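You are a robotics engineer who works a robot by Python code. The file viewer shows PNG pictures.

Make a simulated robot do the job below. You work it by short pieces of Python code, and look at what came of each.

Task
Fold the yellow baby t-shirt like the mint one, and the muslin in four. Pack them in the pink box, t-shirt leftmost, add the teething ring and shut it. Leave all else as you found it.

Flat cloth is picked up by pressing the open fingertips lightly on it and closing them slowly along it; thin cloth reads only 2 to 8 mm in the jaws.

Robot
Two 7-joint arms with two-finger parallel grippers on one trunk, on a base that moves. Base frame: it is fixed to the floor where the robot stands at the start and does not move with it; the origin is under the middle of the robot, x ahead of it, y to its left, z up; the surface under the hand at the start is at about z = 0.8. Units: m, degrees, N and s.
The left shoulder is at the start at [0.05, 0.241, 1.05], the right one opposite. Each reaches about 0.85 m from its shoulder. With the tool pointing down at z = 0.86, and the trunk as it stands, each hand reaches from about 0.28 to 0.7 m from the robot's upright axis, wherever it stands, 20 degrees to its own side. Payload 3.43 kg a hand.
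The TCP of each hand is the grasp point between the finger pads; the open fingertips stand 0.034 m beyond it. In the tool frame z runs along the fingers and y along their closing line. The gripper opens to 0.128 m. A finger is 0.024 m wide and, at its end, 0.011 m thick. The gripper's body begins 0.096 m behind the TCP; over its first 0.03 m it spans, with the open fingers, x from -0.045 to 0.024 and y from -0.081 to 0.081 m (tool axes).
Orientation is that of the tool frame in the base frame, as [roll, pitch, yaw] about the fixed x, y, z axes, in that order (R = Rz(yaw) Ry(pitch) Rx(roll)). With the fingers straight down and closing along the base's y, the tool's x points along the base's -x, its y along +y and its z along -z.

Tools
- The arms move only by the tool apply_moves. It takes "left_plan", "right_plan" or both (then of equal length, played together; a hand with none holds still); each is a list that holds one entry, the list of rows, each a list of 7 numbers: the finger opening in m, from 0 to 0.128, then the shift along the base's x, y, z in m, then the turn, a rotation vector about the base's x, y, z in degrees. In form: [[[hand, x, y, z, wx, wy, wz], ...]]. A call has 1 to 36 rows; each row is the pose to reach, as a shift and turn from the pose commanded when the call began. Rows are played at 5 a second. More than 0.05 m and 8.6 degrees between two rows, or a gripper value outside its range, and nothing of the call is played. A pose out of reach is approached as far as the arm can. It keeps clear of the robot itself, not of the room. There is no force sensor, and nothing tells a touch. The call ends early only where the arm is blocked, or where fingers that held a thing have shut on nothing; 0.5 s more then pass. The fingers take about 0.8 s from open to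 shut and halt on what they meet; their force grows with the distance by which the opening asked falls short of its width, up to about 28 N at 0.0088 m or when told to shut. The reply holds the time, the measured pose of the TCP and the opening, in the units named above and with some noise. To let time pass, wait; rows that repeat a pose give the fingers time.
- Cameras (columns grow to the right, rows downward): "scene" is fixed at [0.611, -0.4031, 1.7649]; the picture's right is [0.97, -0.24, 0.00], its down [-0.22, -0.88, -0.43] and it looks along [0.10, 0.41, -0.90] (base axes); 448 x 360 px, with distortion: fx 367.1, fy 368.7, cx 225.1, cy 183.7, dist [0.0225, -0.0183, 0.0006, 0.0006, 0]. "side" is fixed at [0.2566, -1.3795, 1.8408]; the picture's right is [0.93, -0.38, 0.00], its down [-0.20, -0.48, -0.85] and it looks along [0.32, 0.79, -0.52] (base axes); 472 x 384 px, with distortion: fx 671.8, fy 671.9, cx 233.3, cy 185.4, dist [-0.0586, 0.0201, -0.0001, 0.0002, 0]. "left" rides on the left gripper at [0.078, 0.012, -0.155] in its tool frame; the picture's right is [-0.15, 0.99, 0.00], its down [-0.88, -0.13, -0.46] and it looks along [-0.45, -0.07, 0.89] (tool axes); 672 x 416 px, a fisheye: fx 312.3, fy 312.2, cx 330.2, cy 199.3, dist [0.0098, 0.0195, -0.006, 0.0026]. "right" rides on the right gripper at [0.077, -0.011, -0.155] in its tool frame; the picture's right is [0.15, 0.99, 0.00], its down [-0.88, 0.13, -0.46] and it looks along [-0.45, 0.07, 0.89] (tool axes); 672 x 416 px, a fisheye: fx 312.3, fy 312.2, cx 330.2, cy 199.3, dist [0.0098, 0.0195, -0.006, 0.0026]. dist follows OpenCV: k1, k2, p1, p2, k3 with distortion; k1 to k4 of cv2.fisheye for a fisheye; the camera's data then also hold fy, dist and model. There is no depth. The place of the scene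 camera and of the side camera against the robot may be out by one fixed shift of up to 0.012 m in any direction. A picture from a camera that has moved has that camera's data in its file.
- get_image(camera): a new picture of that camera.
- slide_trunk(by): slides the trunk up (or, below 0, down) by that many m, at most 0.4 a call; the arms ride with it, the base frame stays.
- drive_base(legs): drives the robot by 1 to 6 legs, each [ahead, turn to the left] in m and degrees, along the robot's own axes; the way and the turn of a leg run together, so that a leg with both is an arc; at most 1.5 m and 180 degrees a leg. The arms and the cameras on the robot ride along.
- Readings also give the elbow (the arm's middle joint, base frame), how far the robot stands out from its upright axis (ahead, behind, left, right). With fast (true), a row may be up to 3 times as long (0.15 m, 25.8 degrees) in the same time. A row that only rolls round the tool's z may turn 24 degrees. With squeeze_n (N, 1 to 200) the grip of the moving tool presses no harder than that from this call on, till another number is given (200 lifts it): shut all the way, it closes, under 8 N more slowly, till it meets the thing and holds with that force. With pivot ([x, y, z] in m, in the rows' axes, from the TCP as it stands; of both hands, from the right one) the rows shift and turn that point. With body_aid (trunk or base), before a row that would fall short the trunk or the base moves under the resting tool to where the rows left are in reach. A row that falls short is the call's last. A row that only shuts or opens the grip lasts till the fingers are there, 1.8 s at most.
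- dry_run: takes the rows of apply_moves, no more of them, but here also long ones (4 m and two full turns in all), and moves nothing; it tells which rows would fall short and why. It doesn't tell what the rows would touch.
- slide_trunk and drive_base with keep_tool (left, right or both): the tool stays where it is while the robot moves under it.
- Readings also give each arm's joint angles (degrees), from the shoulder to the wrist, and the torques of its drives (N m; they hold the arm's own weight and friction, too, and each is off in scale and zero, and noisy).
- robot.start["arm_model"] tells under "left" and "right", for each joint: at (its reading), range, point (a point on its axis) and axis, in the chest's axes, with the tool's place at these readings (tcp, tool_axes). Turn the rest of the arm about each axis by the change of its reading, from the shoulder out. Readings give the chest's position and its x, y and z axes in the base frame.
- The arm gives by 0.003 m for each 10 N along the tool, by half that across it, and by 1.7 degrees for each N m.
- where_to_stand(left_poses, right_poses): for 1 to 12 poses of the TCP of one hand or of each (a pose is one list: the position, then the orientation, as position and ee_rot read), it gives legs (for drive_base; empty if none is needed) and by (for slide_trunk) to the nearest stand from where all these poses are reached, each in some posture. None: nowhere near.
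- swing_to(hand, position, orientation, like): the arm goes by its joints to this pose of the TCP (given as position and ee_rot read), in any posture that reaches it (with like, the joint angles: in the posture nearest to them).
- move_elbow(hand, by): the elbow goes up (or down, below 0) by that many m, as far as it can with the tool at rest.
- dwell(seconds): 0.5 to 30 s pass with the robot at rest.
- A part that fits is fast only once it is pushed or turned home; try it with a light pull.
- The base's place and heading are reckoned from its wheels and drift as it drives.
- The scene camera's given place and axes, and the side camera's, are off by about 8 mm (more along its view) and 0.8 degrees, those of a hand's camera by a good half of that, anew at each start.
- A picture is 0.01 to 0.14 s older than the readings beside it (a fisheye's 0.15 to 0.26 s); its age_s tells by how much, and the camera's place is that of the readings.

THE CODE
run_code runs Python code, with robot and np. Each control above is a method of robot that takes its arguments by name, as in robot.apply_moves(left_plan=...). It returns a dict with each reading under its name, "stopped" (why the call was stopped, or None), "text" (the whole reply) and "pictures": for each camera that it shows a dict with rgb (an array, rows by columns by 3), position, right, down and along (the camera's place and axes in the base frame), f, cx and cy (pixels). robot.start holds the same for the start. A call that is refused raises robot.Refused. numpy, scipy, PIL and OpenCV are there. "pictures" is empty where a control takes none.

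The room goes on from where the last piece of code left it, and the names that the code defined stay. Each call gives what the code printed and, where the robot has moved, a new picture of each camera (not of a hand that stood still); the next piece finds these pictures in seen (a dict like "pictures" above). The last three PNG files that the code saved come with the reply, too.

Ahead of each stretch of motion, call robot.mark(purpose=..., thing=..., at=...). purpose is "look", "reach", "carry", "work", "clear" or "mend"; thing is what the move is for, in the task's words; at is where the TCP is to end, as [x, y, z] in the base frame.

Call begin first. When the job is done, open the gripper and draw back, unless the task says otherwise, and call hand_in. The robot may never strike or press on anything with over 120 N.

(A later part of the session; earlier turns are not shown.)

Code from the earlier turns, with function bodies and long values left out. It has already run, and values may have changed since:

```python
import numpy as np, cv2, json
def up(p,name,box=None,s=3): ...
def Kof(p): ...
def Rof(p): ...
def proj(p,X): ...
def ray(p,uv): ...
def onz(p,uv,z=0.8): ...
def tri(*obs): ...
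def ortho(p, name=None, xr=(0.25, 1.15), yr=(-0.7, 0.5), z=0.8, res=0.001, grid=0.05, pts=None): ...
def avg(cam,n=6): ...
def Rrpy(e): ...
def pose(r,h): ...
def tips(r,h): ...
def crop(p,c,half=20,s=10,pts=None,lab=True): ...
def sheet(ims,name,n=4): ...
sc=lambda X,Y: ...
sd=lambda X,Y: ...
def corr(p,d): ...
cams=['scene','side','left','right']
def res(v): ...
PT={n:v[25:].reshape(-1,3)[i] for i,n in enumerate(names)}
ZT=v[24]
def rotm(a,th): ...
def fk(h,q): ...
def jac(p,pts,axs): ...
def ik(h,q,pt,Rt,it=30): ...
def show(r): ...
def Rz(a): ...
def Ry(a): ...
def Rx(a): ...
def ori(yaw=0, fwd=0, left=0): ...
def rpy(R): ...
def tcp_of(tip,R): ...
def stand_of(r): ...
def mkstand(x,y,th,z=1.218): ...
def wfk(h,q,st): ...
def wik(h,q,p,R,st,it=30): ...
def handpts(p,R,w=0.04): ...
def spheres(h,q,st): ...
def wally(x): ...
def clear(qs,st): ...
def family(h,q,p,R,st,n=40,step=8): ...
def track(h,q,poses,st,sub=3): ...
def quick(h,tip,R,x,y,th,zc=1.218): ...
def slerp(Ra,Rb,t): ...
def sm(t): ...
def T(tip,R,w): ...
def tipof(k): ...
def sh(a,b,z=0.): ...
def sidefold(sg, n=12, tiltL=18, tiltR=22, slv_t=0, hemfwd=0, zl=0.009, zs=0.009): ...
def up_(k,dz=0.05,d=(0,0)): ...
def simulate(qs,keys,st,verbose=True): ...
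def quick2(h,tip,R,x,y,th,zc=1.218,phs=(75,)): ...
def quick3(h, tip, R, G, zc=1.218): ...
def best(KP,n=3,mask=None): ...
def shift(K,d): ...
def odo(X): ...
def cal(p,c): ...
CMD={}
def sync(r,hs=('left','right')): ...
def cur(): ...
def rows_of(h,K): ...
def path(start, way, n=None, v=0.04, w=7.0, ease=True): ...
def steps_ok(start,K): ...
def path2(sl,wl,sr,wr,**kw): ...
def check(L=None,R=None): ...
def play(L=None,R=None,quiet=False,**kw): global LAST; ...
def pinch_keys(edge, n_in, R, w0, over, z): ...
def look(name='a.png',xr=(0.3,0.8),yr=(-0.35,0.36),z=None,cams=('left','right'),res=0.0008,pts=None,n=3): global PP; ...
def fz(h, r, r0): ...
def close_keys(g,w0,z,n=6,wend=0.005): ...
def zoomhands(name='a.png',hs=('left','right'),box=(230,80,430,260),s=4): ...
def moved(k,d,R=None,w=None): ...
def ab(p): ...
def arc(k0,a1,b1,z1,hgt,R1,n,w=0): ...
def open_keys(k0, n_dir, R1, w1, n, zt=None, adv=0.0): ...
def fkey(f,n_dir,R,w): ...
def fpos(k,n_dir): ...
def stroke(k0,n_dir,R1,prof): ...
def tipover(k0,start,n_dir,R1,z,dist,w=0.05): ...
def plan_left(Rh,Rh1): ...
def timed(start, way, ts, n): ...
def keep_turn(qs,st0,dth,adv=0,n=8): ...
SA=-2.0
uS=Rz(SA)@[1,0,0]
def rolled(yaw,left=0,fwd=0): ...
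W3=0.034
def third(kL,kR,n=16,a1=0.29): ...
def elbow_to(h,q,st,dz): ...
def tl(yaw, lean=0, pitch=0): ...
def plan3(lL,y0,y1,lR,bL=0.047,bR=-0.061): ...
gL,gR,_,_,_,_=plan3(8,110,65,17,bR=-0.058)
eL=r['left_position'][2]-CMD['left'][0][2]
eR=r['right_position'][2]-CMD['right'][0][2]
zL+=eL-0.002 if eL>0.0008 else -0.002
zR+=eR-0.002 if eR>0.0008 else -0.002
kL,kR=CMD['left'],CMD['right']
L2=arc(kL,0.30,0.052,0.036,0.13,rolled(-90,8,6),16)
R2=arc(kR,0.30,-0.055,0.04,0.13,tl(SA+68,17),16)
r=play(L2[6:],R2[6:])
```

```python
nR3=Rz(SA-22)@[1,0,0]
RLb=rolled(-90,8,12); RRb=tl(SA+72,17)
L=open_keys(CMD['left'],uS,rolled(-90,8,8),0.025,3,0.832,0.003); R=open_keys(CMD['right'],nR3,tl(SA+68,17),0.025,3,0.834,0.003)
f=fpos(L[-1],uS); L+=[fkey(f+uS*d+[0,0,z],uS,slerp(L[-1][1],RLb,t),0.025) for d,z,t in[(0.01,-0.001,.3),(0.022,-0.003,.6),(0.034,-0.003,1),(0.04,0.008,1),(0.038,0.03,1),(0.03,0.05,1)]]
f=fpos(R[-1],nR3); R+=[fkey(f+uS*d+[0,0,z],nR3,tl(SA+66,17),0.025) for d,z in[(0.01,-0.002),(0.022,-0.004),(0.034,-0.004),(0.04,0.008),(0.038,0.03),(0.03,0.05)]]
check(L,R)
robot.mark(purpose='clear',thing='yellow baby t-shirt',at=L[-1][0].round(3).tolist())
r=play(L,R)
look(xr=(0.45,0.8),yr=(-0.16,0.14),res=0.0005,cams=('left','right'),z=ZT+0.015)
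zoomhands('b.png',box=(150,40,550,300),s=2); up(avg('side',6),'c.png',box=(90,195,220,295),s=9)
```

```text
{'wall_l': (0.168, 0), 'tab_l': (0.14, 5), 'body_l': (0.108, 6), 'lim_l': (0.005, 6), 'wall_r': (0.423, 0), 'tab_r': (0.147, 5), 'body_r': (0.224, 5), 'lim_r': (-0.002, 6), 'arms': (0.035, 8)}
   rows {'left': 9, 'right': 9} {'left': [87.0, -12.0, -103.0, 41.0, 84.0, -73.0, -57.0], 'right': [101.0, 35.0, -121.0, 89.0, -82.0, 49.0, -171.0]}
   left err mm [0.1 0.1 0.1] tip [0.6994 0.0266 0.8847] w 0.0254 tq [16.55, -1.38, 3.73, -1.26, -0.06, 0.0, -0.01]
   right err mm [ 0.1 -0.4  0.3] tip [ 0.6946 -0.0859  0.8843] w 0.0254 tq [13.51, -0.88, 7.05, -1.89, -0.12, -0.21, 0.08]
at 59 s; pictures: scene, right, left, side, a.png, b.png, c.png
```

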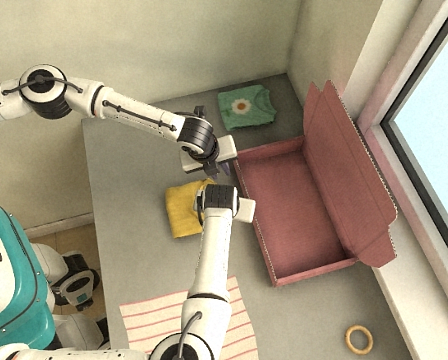

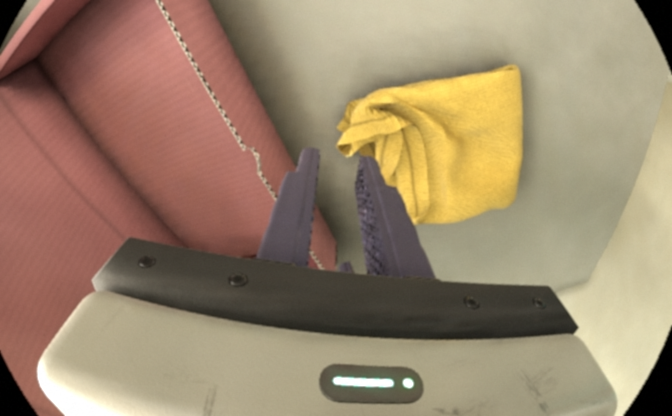

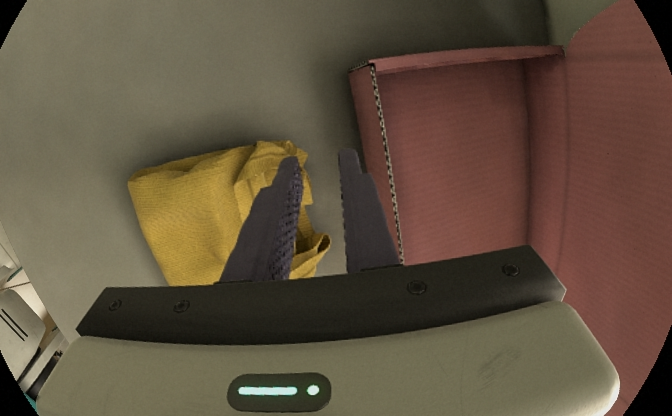

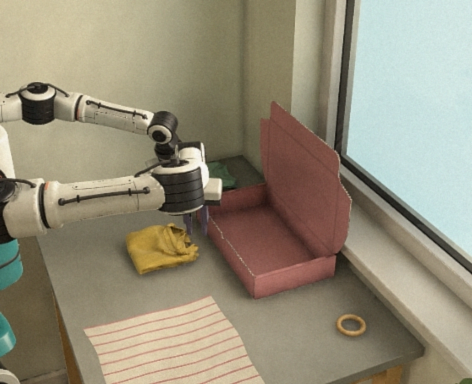

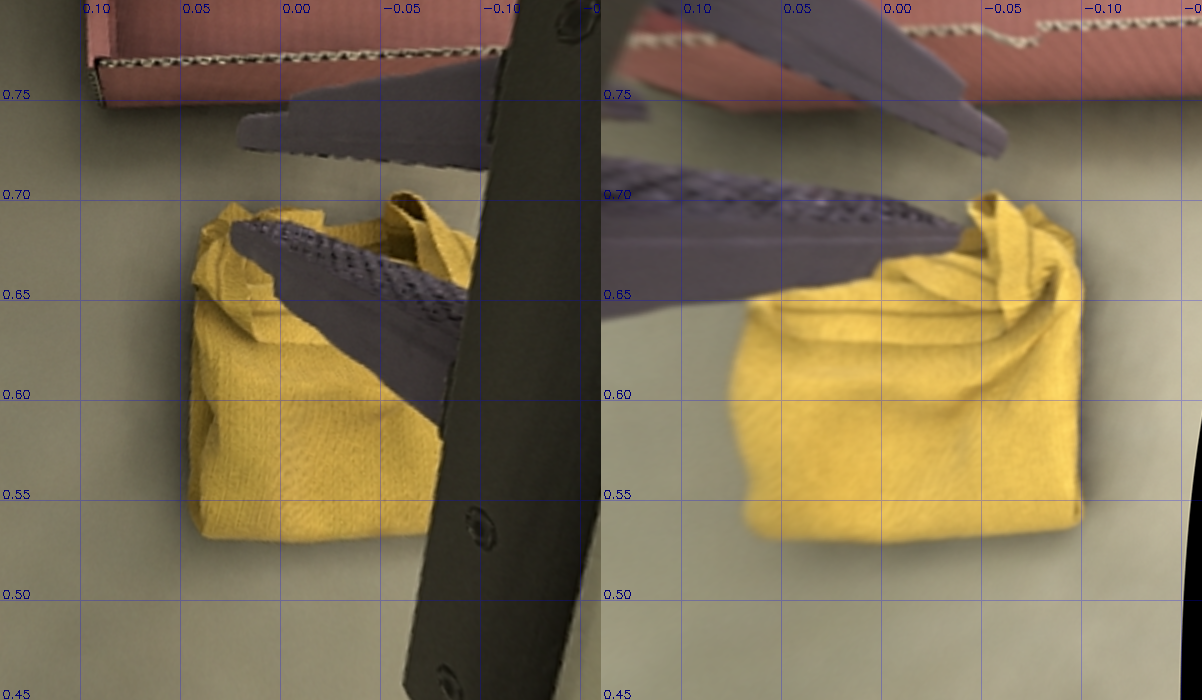

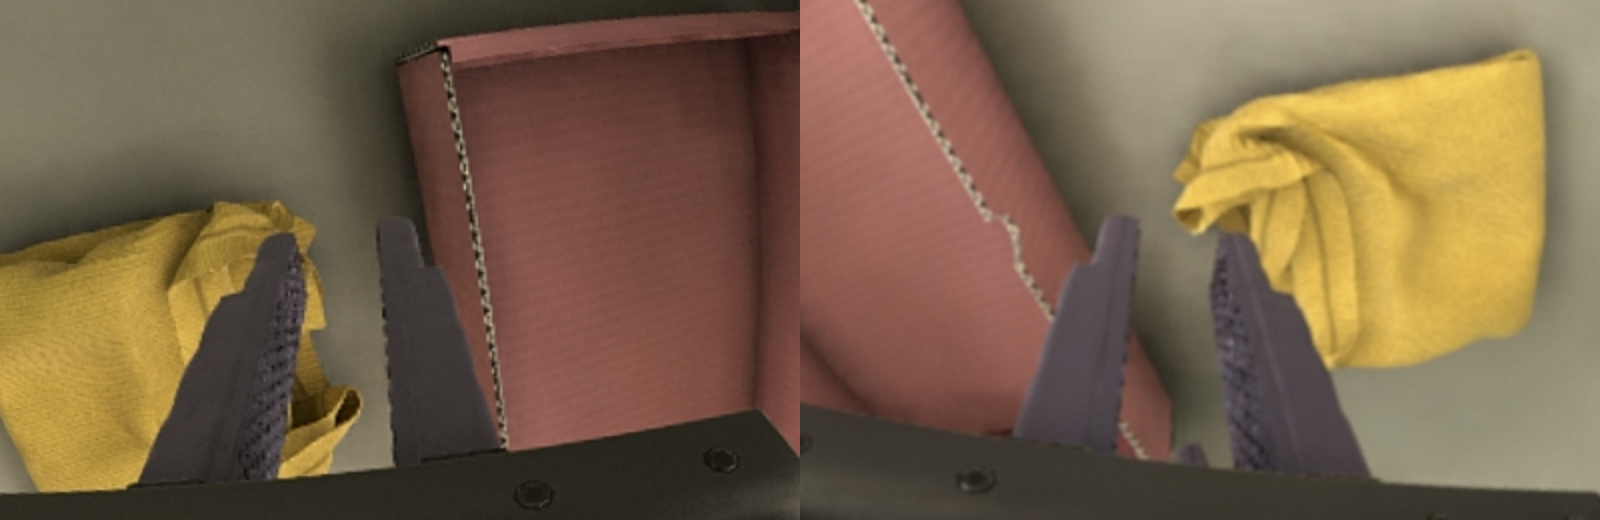

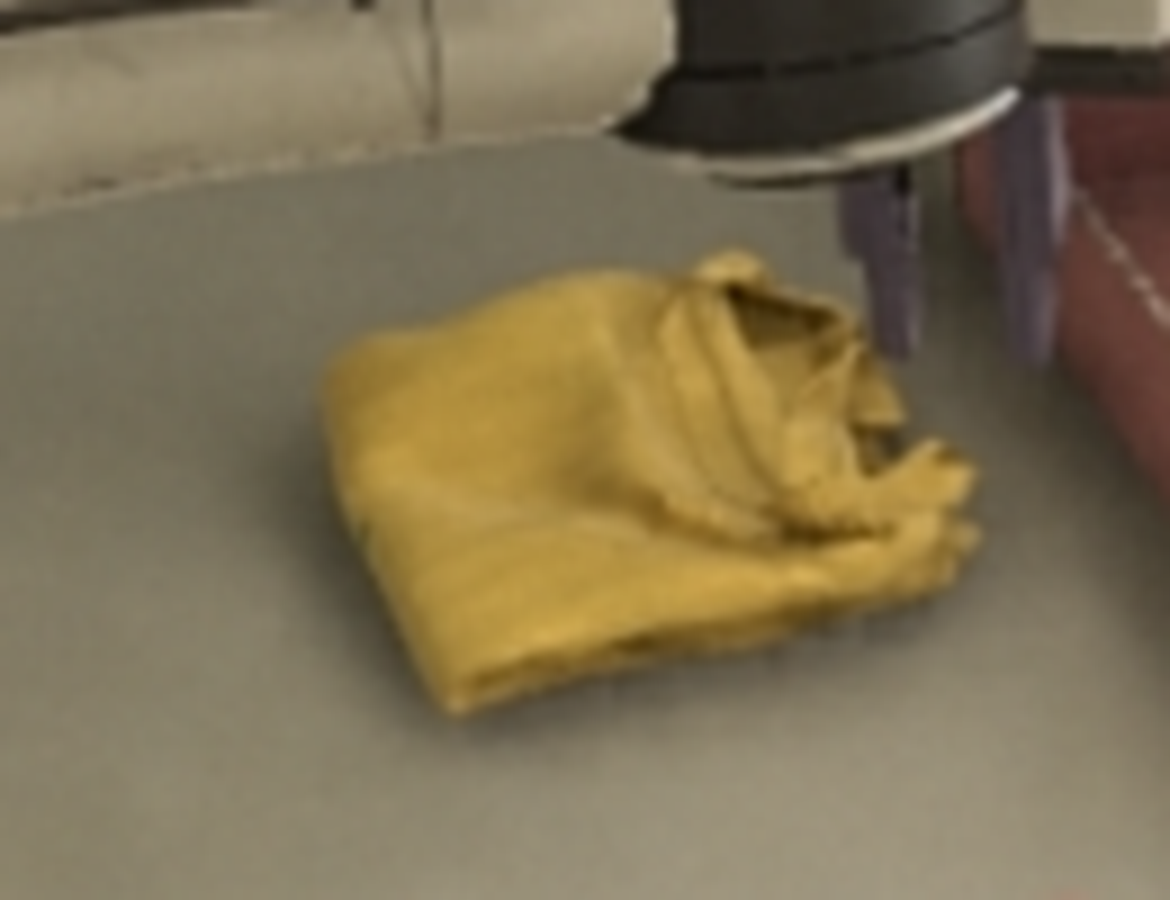

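```python
PP={c:cal(avg(c,6),c) for c in cams}
sheet([crop(PP['left'],(255,210),80,5),crop(PP['right'],(400,150),80,5)],'a.png')
ims=[]
for z in (0.825,0.835,0.845):
    ims+=[ortho(PP[c],None,xr=(0.56,0.72),yr=(-0.11,0.07),z=z,res=0.0004,grid=0.02) for c in('left','right','side')]
sheet(ims,'b.png',3)
```

```text
at 59 s; pictures: a.png, b.png
```

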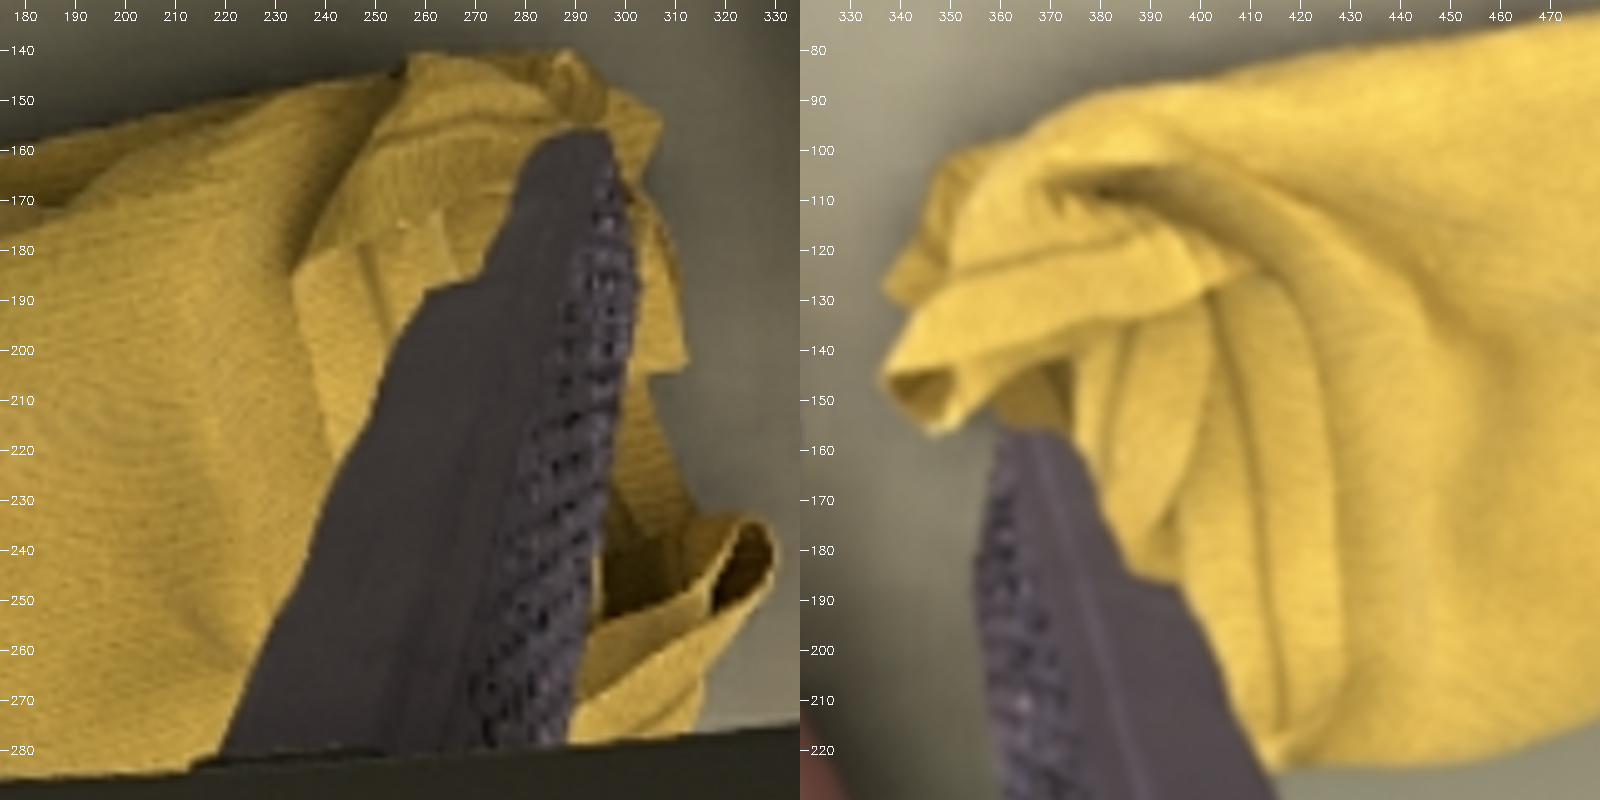

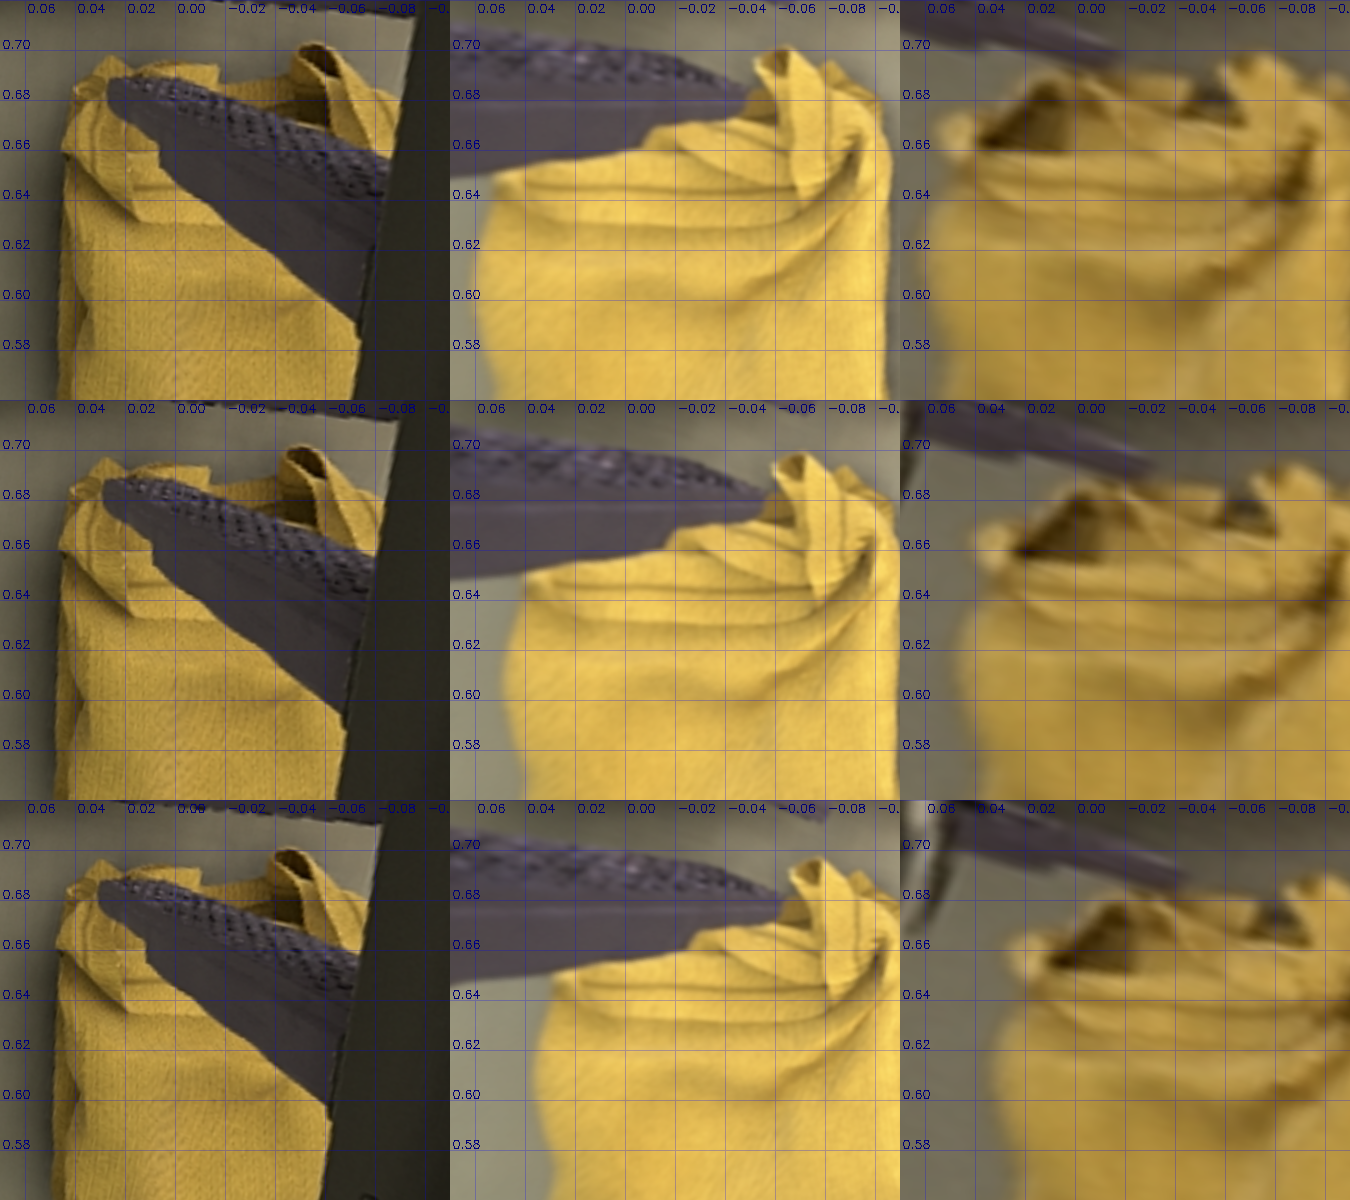

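```python
Rt=rolled(-90,3,10); wv=0.065
k0=CMD['left']
pre=path(k0,[fkey([0.635,-0.005,0.872],uS,Rt,wv),fkey([0.618,-0.012,0.845],uS,Rt,wv)],n=5)
sw=[fkey([x,-0.012,z],uS,rolled(-90,3,p),wv if x<0.66 else 0.04) for x,z,p in[(0.619,0.832,10),(0.630,0.830,10),(0.645,0.830,11),(0.66,0.829,12),(0.675,0.826,13),(0.688,0.824,14),(0.698,0.826,14),(0.70,0.845,14),(0.69,0.875,14)]]
sw=[fkey(fpos(k,uS),uS,k[1],w) for k,w in zip(sw,[0.065,0.065,0.06,0.05,0.04,0.028,0.022,0.022,0.022])]
L=pre+sw
R=timed(CMD['right'],[T([0.675,-0.17,0.90],tl(30,9),0.024),T([0.68,-0.22,0.90],tl(-42,0),0.024)],[5,14],14)
Q,m=check(L,R); print(max(tipof(k)[0]+k[2]/2+0.011 for k in L))
robot.mark(purpose='mend',thing='yellow baby t-shirt',at=L[-1][0].round(3).tolist())
if m['arms'][0]>0.015:
    r=play(L,R)
    look(xr=(0.48,0.75),yr=(-0.14,0.1),res=0.0004,cams=('left','scene'),z=ZT+0.025)
    up(avg('side',6),'c.png',box=(90,195,220,295),s=9)
```

```text
{'wall_l': (0.146, 4), 'tab_l': (0.135, 10), 'body_l': (0.109, 11), 'lim_l': (0.006, 11), 'wall_r': (0.438, 0), 'tab_r': (0.207, 0), 'body_r': (0.235, 0), 'lim_r': (0.01, 0), 'arms': (0.034, 1)}
   rows {'left': 14, 'right': 14} {'left': [86.0, -12.0, -101.0, 44.0, 84.0, -70.0, -55.0], 'right': [103.0, 46.0, -117.0, 91.0, -81.0, 72.0, -74.0]}
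0.7326667511316967
   left err mm [ 0.2 -0.7  0.3] tip [ 0.7009 -0.0129  0.878 ] w 0.0214 tq [16.56, -1.5, 3.49, -1.11, -0.05, 0.06, 0.03]
   right err mm [ 0.4 -0.1  0.3] tip [ 0.6804 -0.2201  0.9003] w 0.0254 tq [11.88, -0.68, 6.49, -1.69, -0.29, -0.02, 0.03]
at 63 s; pictures: scene, right, left, side, a.png, c.png
```

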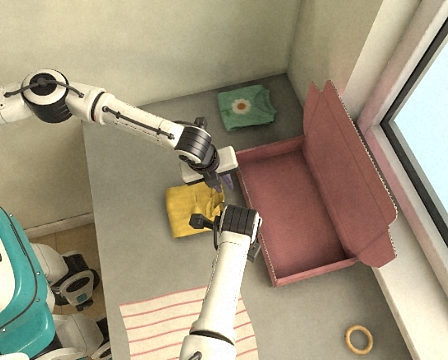

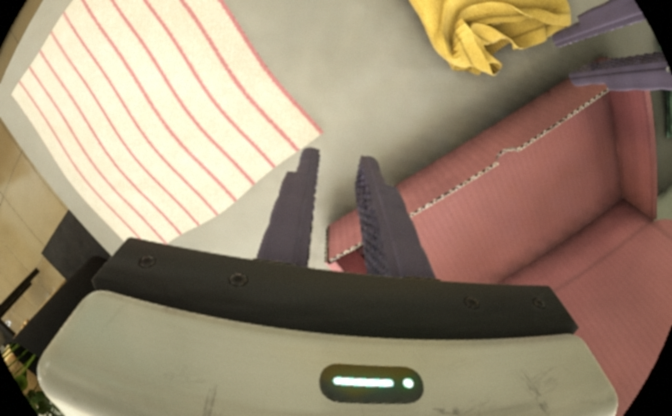

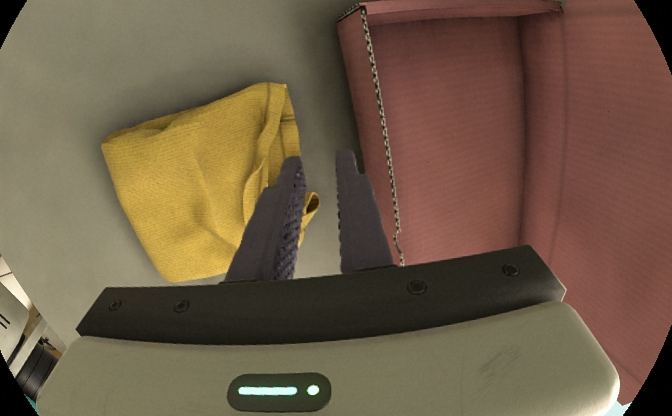

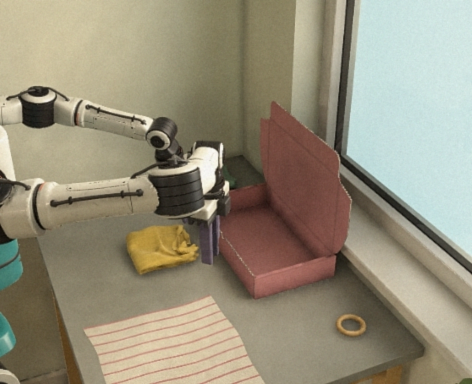

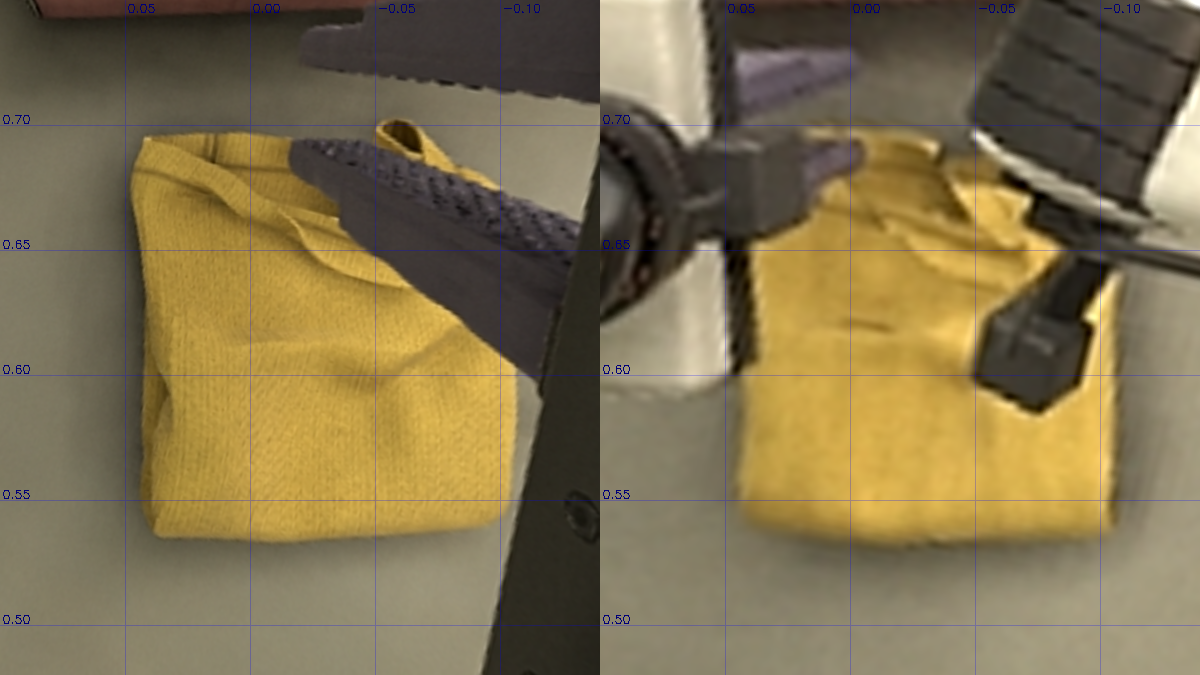

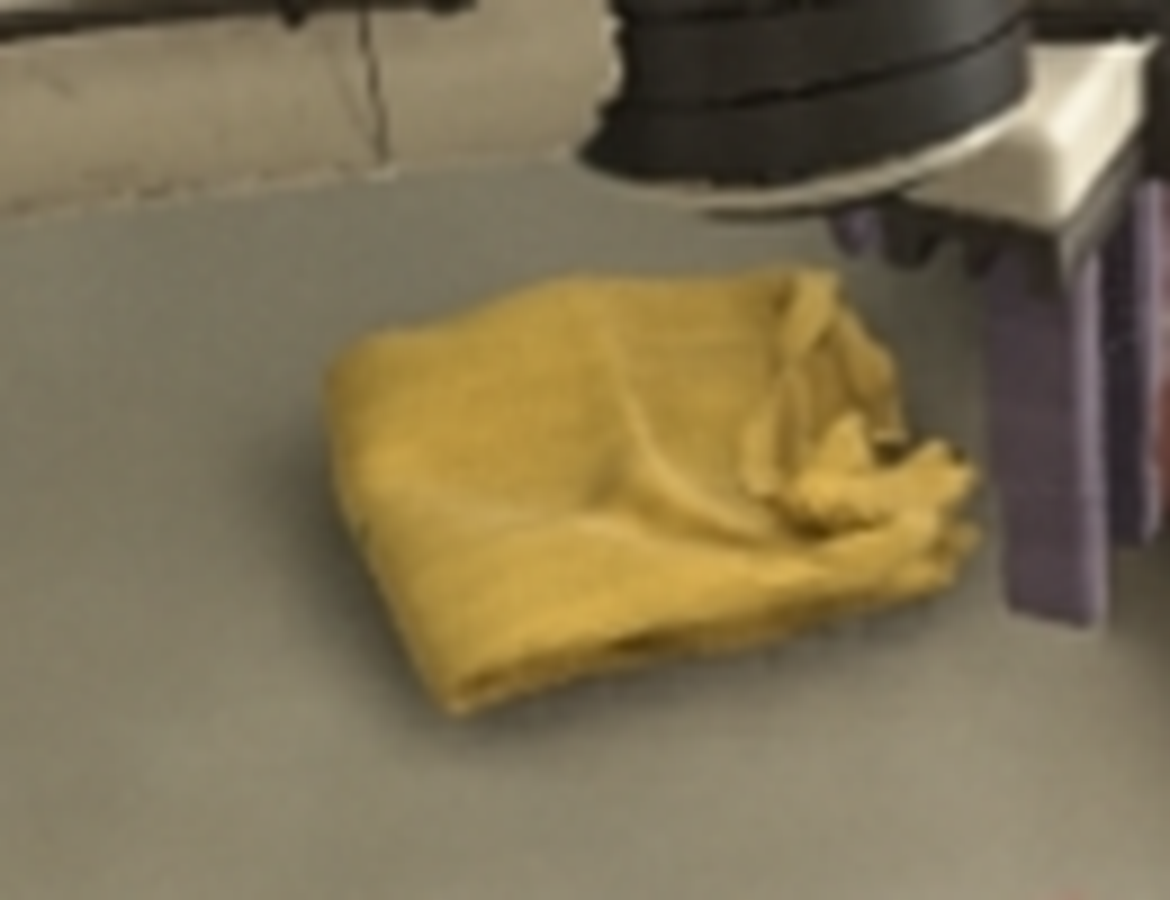

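```python
yy=-0.060
pre=path(CMD['left'],[fkey([0.635,-0.05,0.868],uS,rolled(-90,-4,10),0.065),fkey([0.616,yy,0.842],uS,rolled(-90,-5,10),0.065)],n=5)
sw=[fkey([x,yy,z],uS,rolled(-90,-5,p),w) for x,z,p,w in[(0.617,0.827,10,.065),(0.628,0.825,10,.065),(0.643,0.825,11,.06),(0.658,0.824,12,.05),(0.673,0.823,13,.04),(0.688,0.822,14,.028),(0.700,0.824,14,.022),(0.702,0.845,14,.022),(0.69,0.88,14,.022)]]
L=pre+sw
R=timed(CMD['right'],[T([0.685,-0.275,0.90],tl(-65,0),0.022),T([0.70,-0.29,0.895],tl(-105,0),0.022)],[5,14],14)
Q,m=check(L,R)
robot.mark(purpose='mend',thing='yellow baby t-shirt',at=L[-1][0].round(3).tolist())
if m['arms'][0]>0.015 and m['lim_l'][0]>0.003:
    r=play(L,R)
    look(xr=(0.48,0.75),yr=(-0.14,0.1),res=0.0004,cams=('left','scene'),z=ZT+0.025)
    up(avg('side',6),'c.png',box=(90,195,220,295),s=9)
```

```text
{'wall_l': (0.153, 4), 'tab_l': (0.132, 10), 'body_l': (0.098, 11), 'lim_l': (0.002, 11), 'wall_r': (0.505, 0), 'tab_r': (0.221, 13), 'body_r': (0.247, 0), 'lim_r': (0.026, 13), 'arms': (0.079, 0)}
   rows {'left': 14, 'right': 14} {'left': [84.0, -14.0, -96.0, 42.0, 86.0, -68.0, -58.0], 'right': [105.0, 54.0, -121.0, 90.0, -81.0, 71.0, -21.0]}
at 63 s; pictures: none, as the robot has not moved
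```

```python
pre=path(CMD['left'],[fkey([0.635,-0.05,0.868],uS,rolled(-90,-7,10),0.065),fkey([0.616,yy,0.842],uS,rolled(-90,-10,10),0.065)],n=5)
sw=[fkey([x,yy,z+0.001],uS,rolled(-90,-10,p),w) for x,z,p,w in[(0.617,0.827,10,.065),(0.628,0.825,10,.065),(0.643,0.825,11,.06),(0.658,0.824,12,.05),(0.673,0.823,14,.04),(0.688,0.822,16,.028),(0.700,0.824,17,.022),(0.702,0.845,17,.022),(0.69,0.88,15,.022)]]
L=pre+sw
Q,m=check(L,R)
if m['arms'][0]>0.015 and m['lim_l'][0]>0.003:
    r=play(L,R)
    look(xr=(0.48,0.75),yr=(-0.14,0.1),res=0.0004,cams=('left','scene'),z=ZT+0.025)
    up(avg('side',6),'c.png',box=(90,195,220,295),s=9)
```

```text
{'wall_l': (0.136, 4), 'tab_l': (0.125, 11), 'body_l': (0.12, 11), 'lim_l': (0.011, 11), 'wall_r': (0.505, 0), 'tab_r': (0.221, 13), 'body_r': (0.247, 0), 'lim_r': (0.026, 13), 'arms': (0.082, 0)}
   rows {'left': 14, 'right': 14} {'left': [83.0, -9.0, -94.0, 46.0, 87.0, -65.0, -60.0], 'right': [105.0, 54.0, -121.0, 90.0, -81.0, 71.0, -21.0]}
   left err mm [0.1 1.  0.1] tip [ 0.7007 -0.0595  0.884 ] w 0.022 tq [16.78, -2.42, 4.3, -0.38, 0.13, 0.26, -0.02]
   right err mm [ 0.1 -0.2  0.1] tip [ 0.7    -0.2902  0.8951] w 0.0223 tq [11.24, -1.88, 6.38, -1.92, -0.27, -0.05, 0.13]
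at 66 s; pictures: scene, right, left, side, a.png, c.png
```

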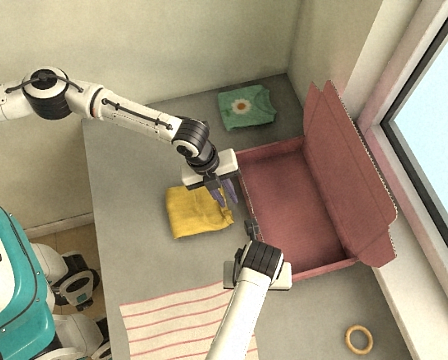

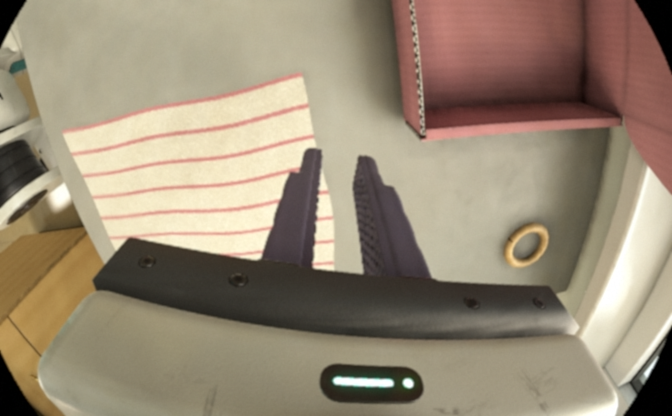

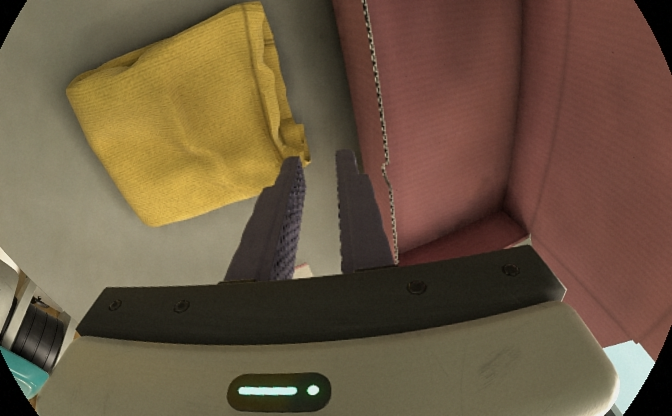

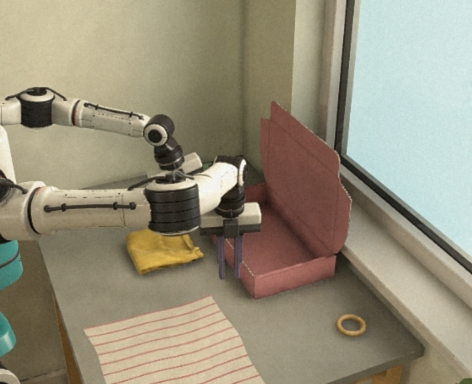

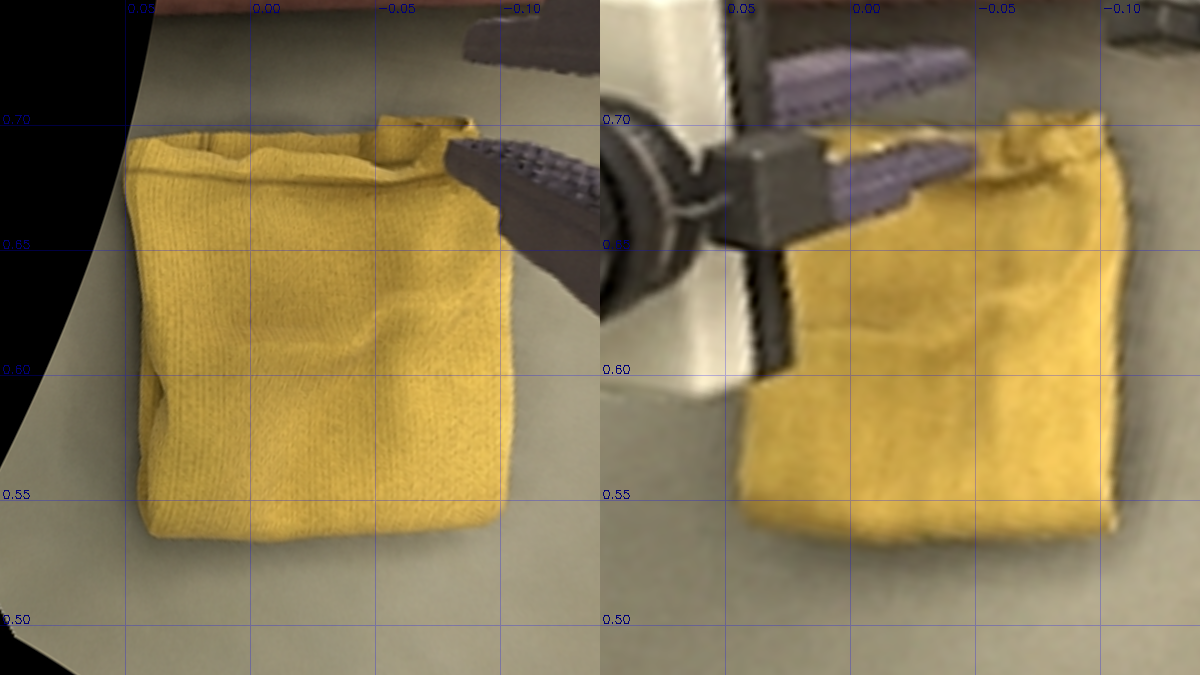

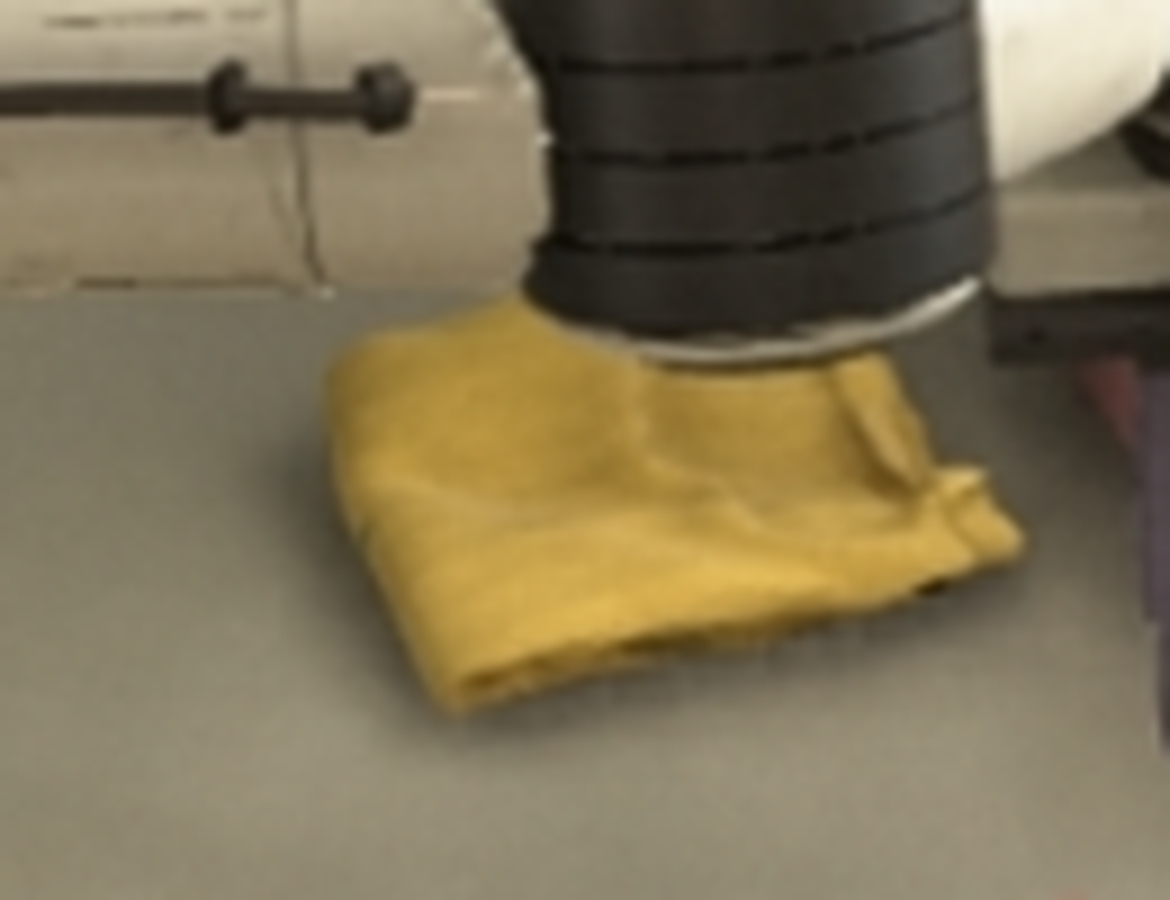

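```python
robot.mark(purpose='reach',thing='muslin',at=[0.665,-0.243,0.833])
r=robot.drive_base(legs=[[0,-30]]); LAST=r; show(r); sync(r)
pts=[odo(PT[n]) for n in ['mNL','mFL','bFRb','ring']]
look(xr=(0.3,0.8),yr=(-0.62,-0.15),res=0.0007,cams=('left','right','scene','side'),z=ZT+0.001,pts=pts)
```

```text
t 68.1 stopped None base [0.1148, -0.1532, -8.7] chest [0.1134, -0.1522, 1.2191] out [0.63, 0.28, 0.3, 0.55]
  left [0.6617, -0.3618, 0.9161] [164.9, 9.8, 55.0] w 0.022 q [82.7, -9.2, -94.2, 45.7, 88.0, -64.8, -59.9] elb [0.486, -0.036, 1.179] tq [16.07, -1.82, 4.33, -0.41, 0.19, 0.27, -0.02]
  right [0.5491, -0.5691, 0.9286] [-179.8, 0.1, 44.5] w 0.0223 q [103.7, 54.0, -119.7, 89.8, -81.3, 71.8, -21.0] elb [0.28, -0.665, 1.256] tq [11.76, -2.05, 6.48, -1.99, -0.2, 0.04, 0.08]
at 68 s; pictures: scene, right, left, side, a.png
```

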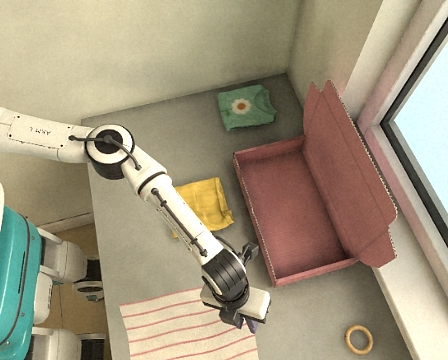

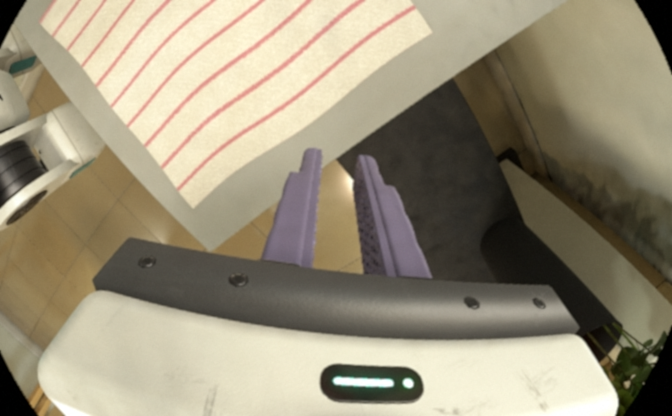

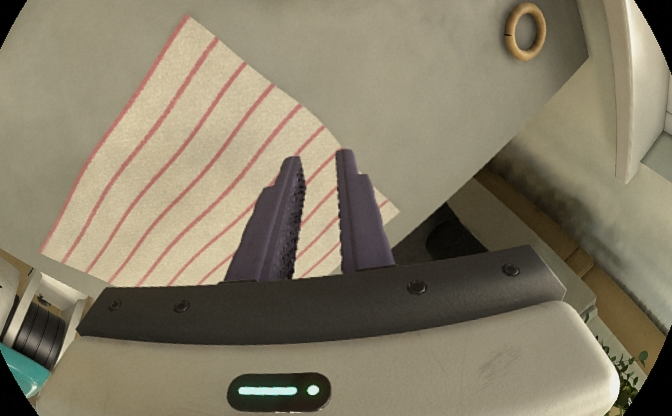

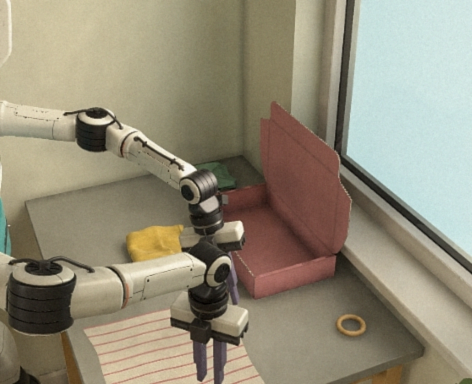

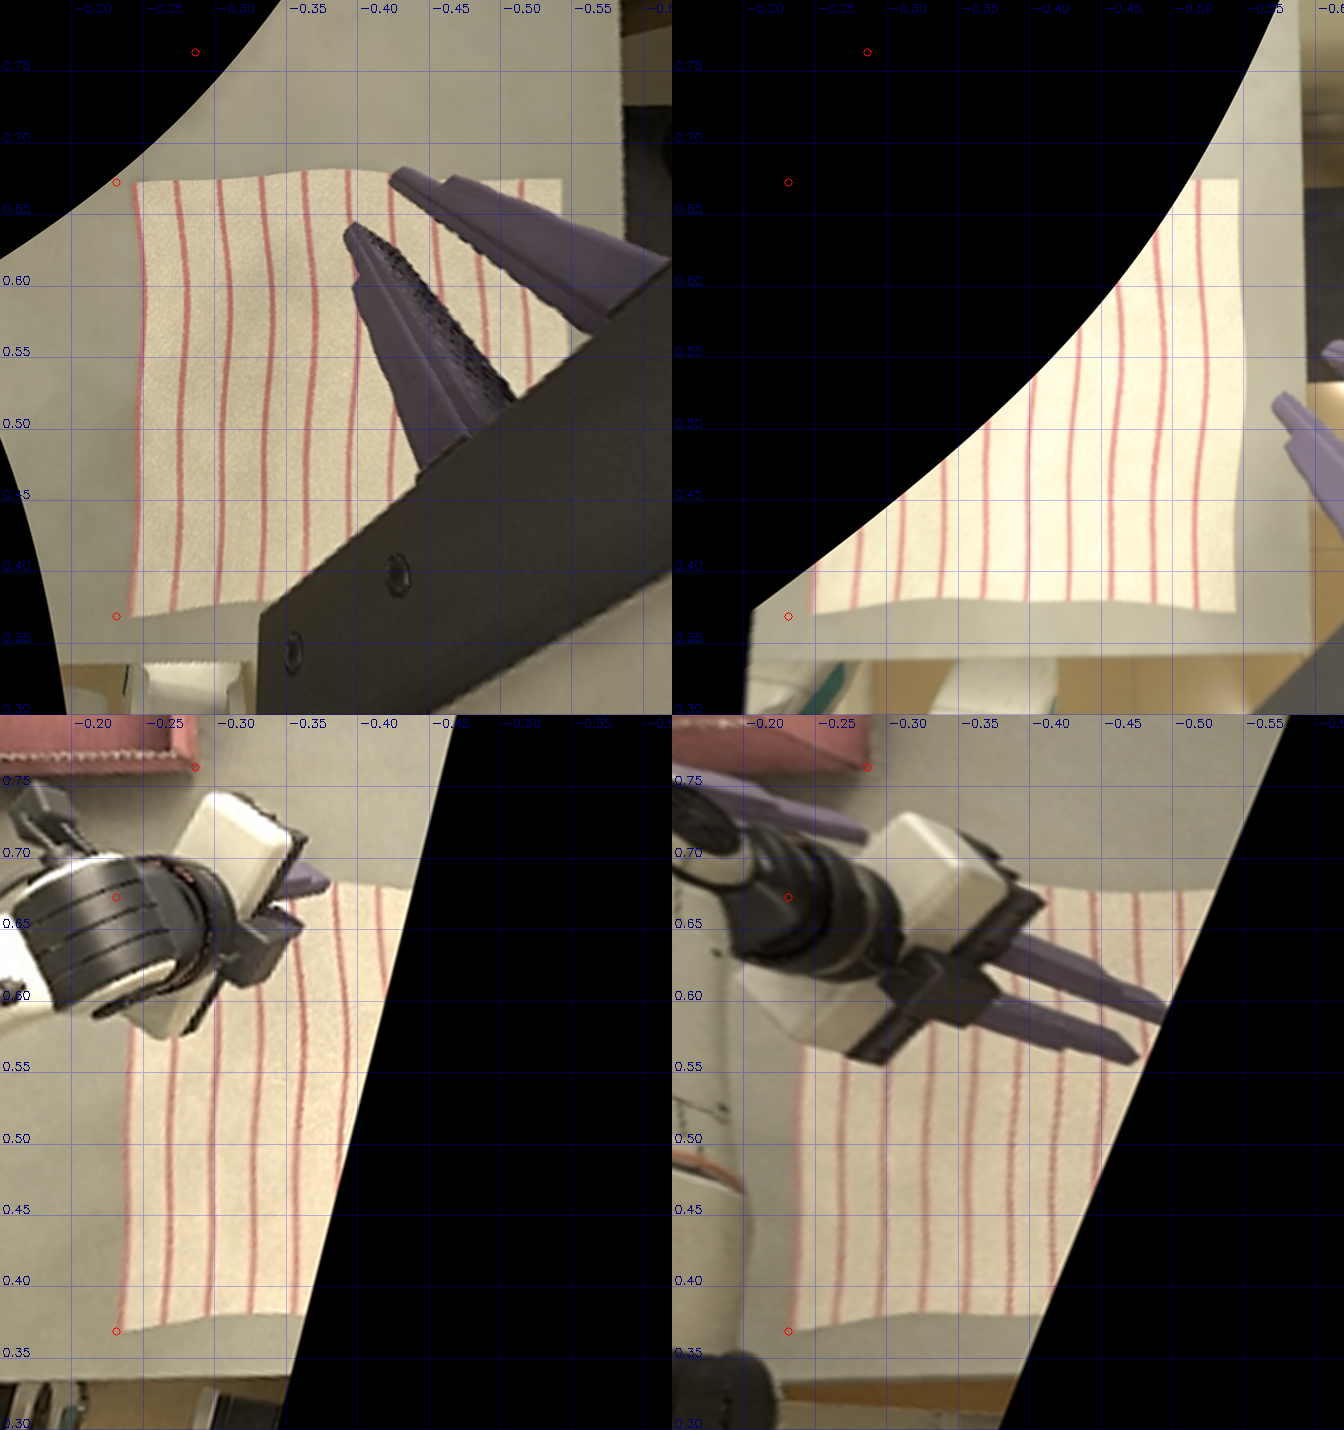

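```python
DR={'R':Rz(-0.6),'c':np.array([0.53,-0.385,0]),'t':np.array([-0.0087,-0.0088,0])}
ZM=0.7980; WM=0.024
def unit(a): return np.array([np.cos(np.radians(a)),np.sin(np.radians(a)),0])
def orid(yaw,tilt=0,tdir=0):
    # tilt: fingers point by `tilt` degrees toward the azimuth tdir
    return ori(yaw,fwd=tilt*np.cos(np.radians(tdir)),left=tilt*np.sin(np.radians(tdir)))
def arcw(k0,p1,hgt,R1,n,w=0):
    p0=tipof(k0); p1=np.array(p1,float); K=[]
    for t in np.arange(1,n+1)/n:
        ph=np.pi*t; s=(1-np.cos(ph))/2; p=p0+(p1-p0)*s; p[2]+=(ZT+hgt-(p0[2]+p1[2])/2)*np.sin(ph)
        K.append(T(p,slerp(k0[1],R1,0.4*s+0.6*t),w))
    return K
mFL=np.array([0.672,-0.244,0]); mFR=np.array([0.675,-0.546,0]); mNL=np.array([0.369,-0.241,0]); mNR=np.array([0.371,-0.544,0])
gL=pinch_keys(mFL,unit(-135),ori(-45),WM,0.009,ZT); gR=pinch_keys(mFR,unit(135),ori(-135),WM,0.009,ZT)
L=timed(CMD['left'],[T([0.665,-0.285,0.855],ori(-70),WM),gL(WM,0.822),gL(WM,0.808)],[7,11,12],12)
R=timed(CMD['right'],[T([0.62,-0.545,0.865],ori(-135),WM),gR(WM,0.825),gR(WM,0.808)],[7,11,12],12)
L2=arcw(gL(0,0.8),[*(mNL+unit(-45)*0.031)[:2],0.808],0.11,orid(-135,15,-45),18); R2=arcw(gR(0,0.8),[*(mNR+unit(45)*0.031)[:2],0.808],0.11,orid(-45,15,45),18)
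print(steps_ok(CMD['left'],L),steps_ok(CMD['right'],R),steps_ok(gL(0,0.8),L2),steps_ok(gR(0,0.8),R2))
Q,m=simulate(cur(),{'left':L+L2,'right':R+R2},stand_of(LAST)); print(np.c_[Q['left'],Q['right']][[0,11,20,29]].round(0))
```

```text
True True True True
   {'wall_l': (0.226, 21), 'tab_l': (0.115, 29), 'body_l': (0.062, 29), 'lim_l': (0.009, 6), 'wall_r': (0.728, 11), 'tab_r': (0.115, 29), 'body_r': (0.198, 28), 'lim_r': (0.016, 26), 'arms': (0.115, 12)}
[[  83.   -8.  -95.   47.   88.  -67.  -51.  103.   52. -119.   87.  -81.
    72.  -22.]
 [  78.   -7. -100.   41.   88.  -76.   13.   86.   28. -116.   51.  -75.
    67.  -33.]
 [  92.    6. -100.   96.   83.  -78.   10.  106.   63. -119.  108.  -89.
    67.  -55.]
 [  85.   -0. -117.  116.   57.  -68.    0.   98.   86. -131.  125. -107.
    48. -102.]]
at 68 s; pictures: none, as the robot has not moved
```

```python
robot.mark(purpose='reach',thing='muslin',at=gL(WM,ZM)[0].round(3).tolist())
r=play(L,R)
fp=list(tips(r,'left'))+list(tips(r,'right'))
PP={c:cal(avg(c,3),c) for c in('left','right')}
sheet([ortho(PP['left'],None,xr=(0.58,0.72),yr=(-0.33,-0.19),z=0.8,res=0.0002,pts=fp,grid=0.02),ortho(PP['right'],None,xr=(0.58,0.72),yr=(-0.59,-0.45),z=0.8,res=0.0002,pts=fp,grid=0.02)],'a.png')
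```

```text
left err mm [ 0.6  0.6 -0.4] tip [ 0.6577 -0.2582  0.8076] w 0.022 tq [16.81, -1.92, 3.47, -0.07, 0.05, 0.0, 0.03]
   right err mm [-0.4  0.5 -0.5] tip [ 0.6598 -0.5307  0.8075] w 0.0223 tq [15.76, 0.89, 4.33, -2.08, -0.3, -0.07, 0.14]
at 71 s; pictures: scene, right, left, side, a.png
```

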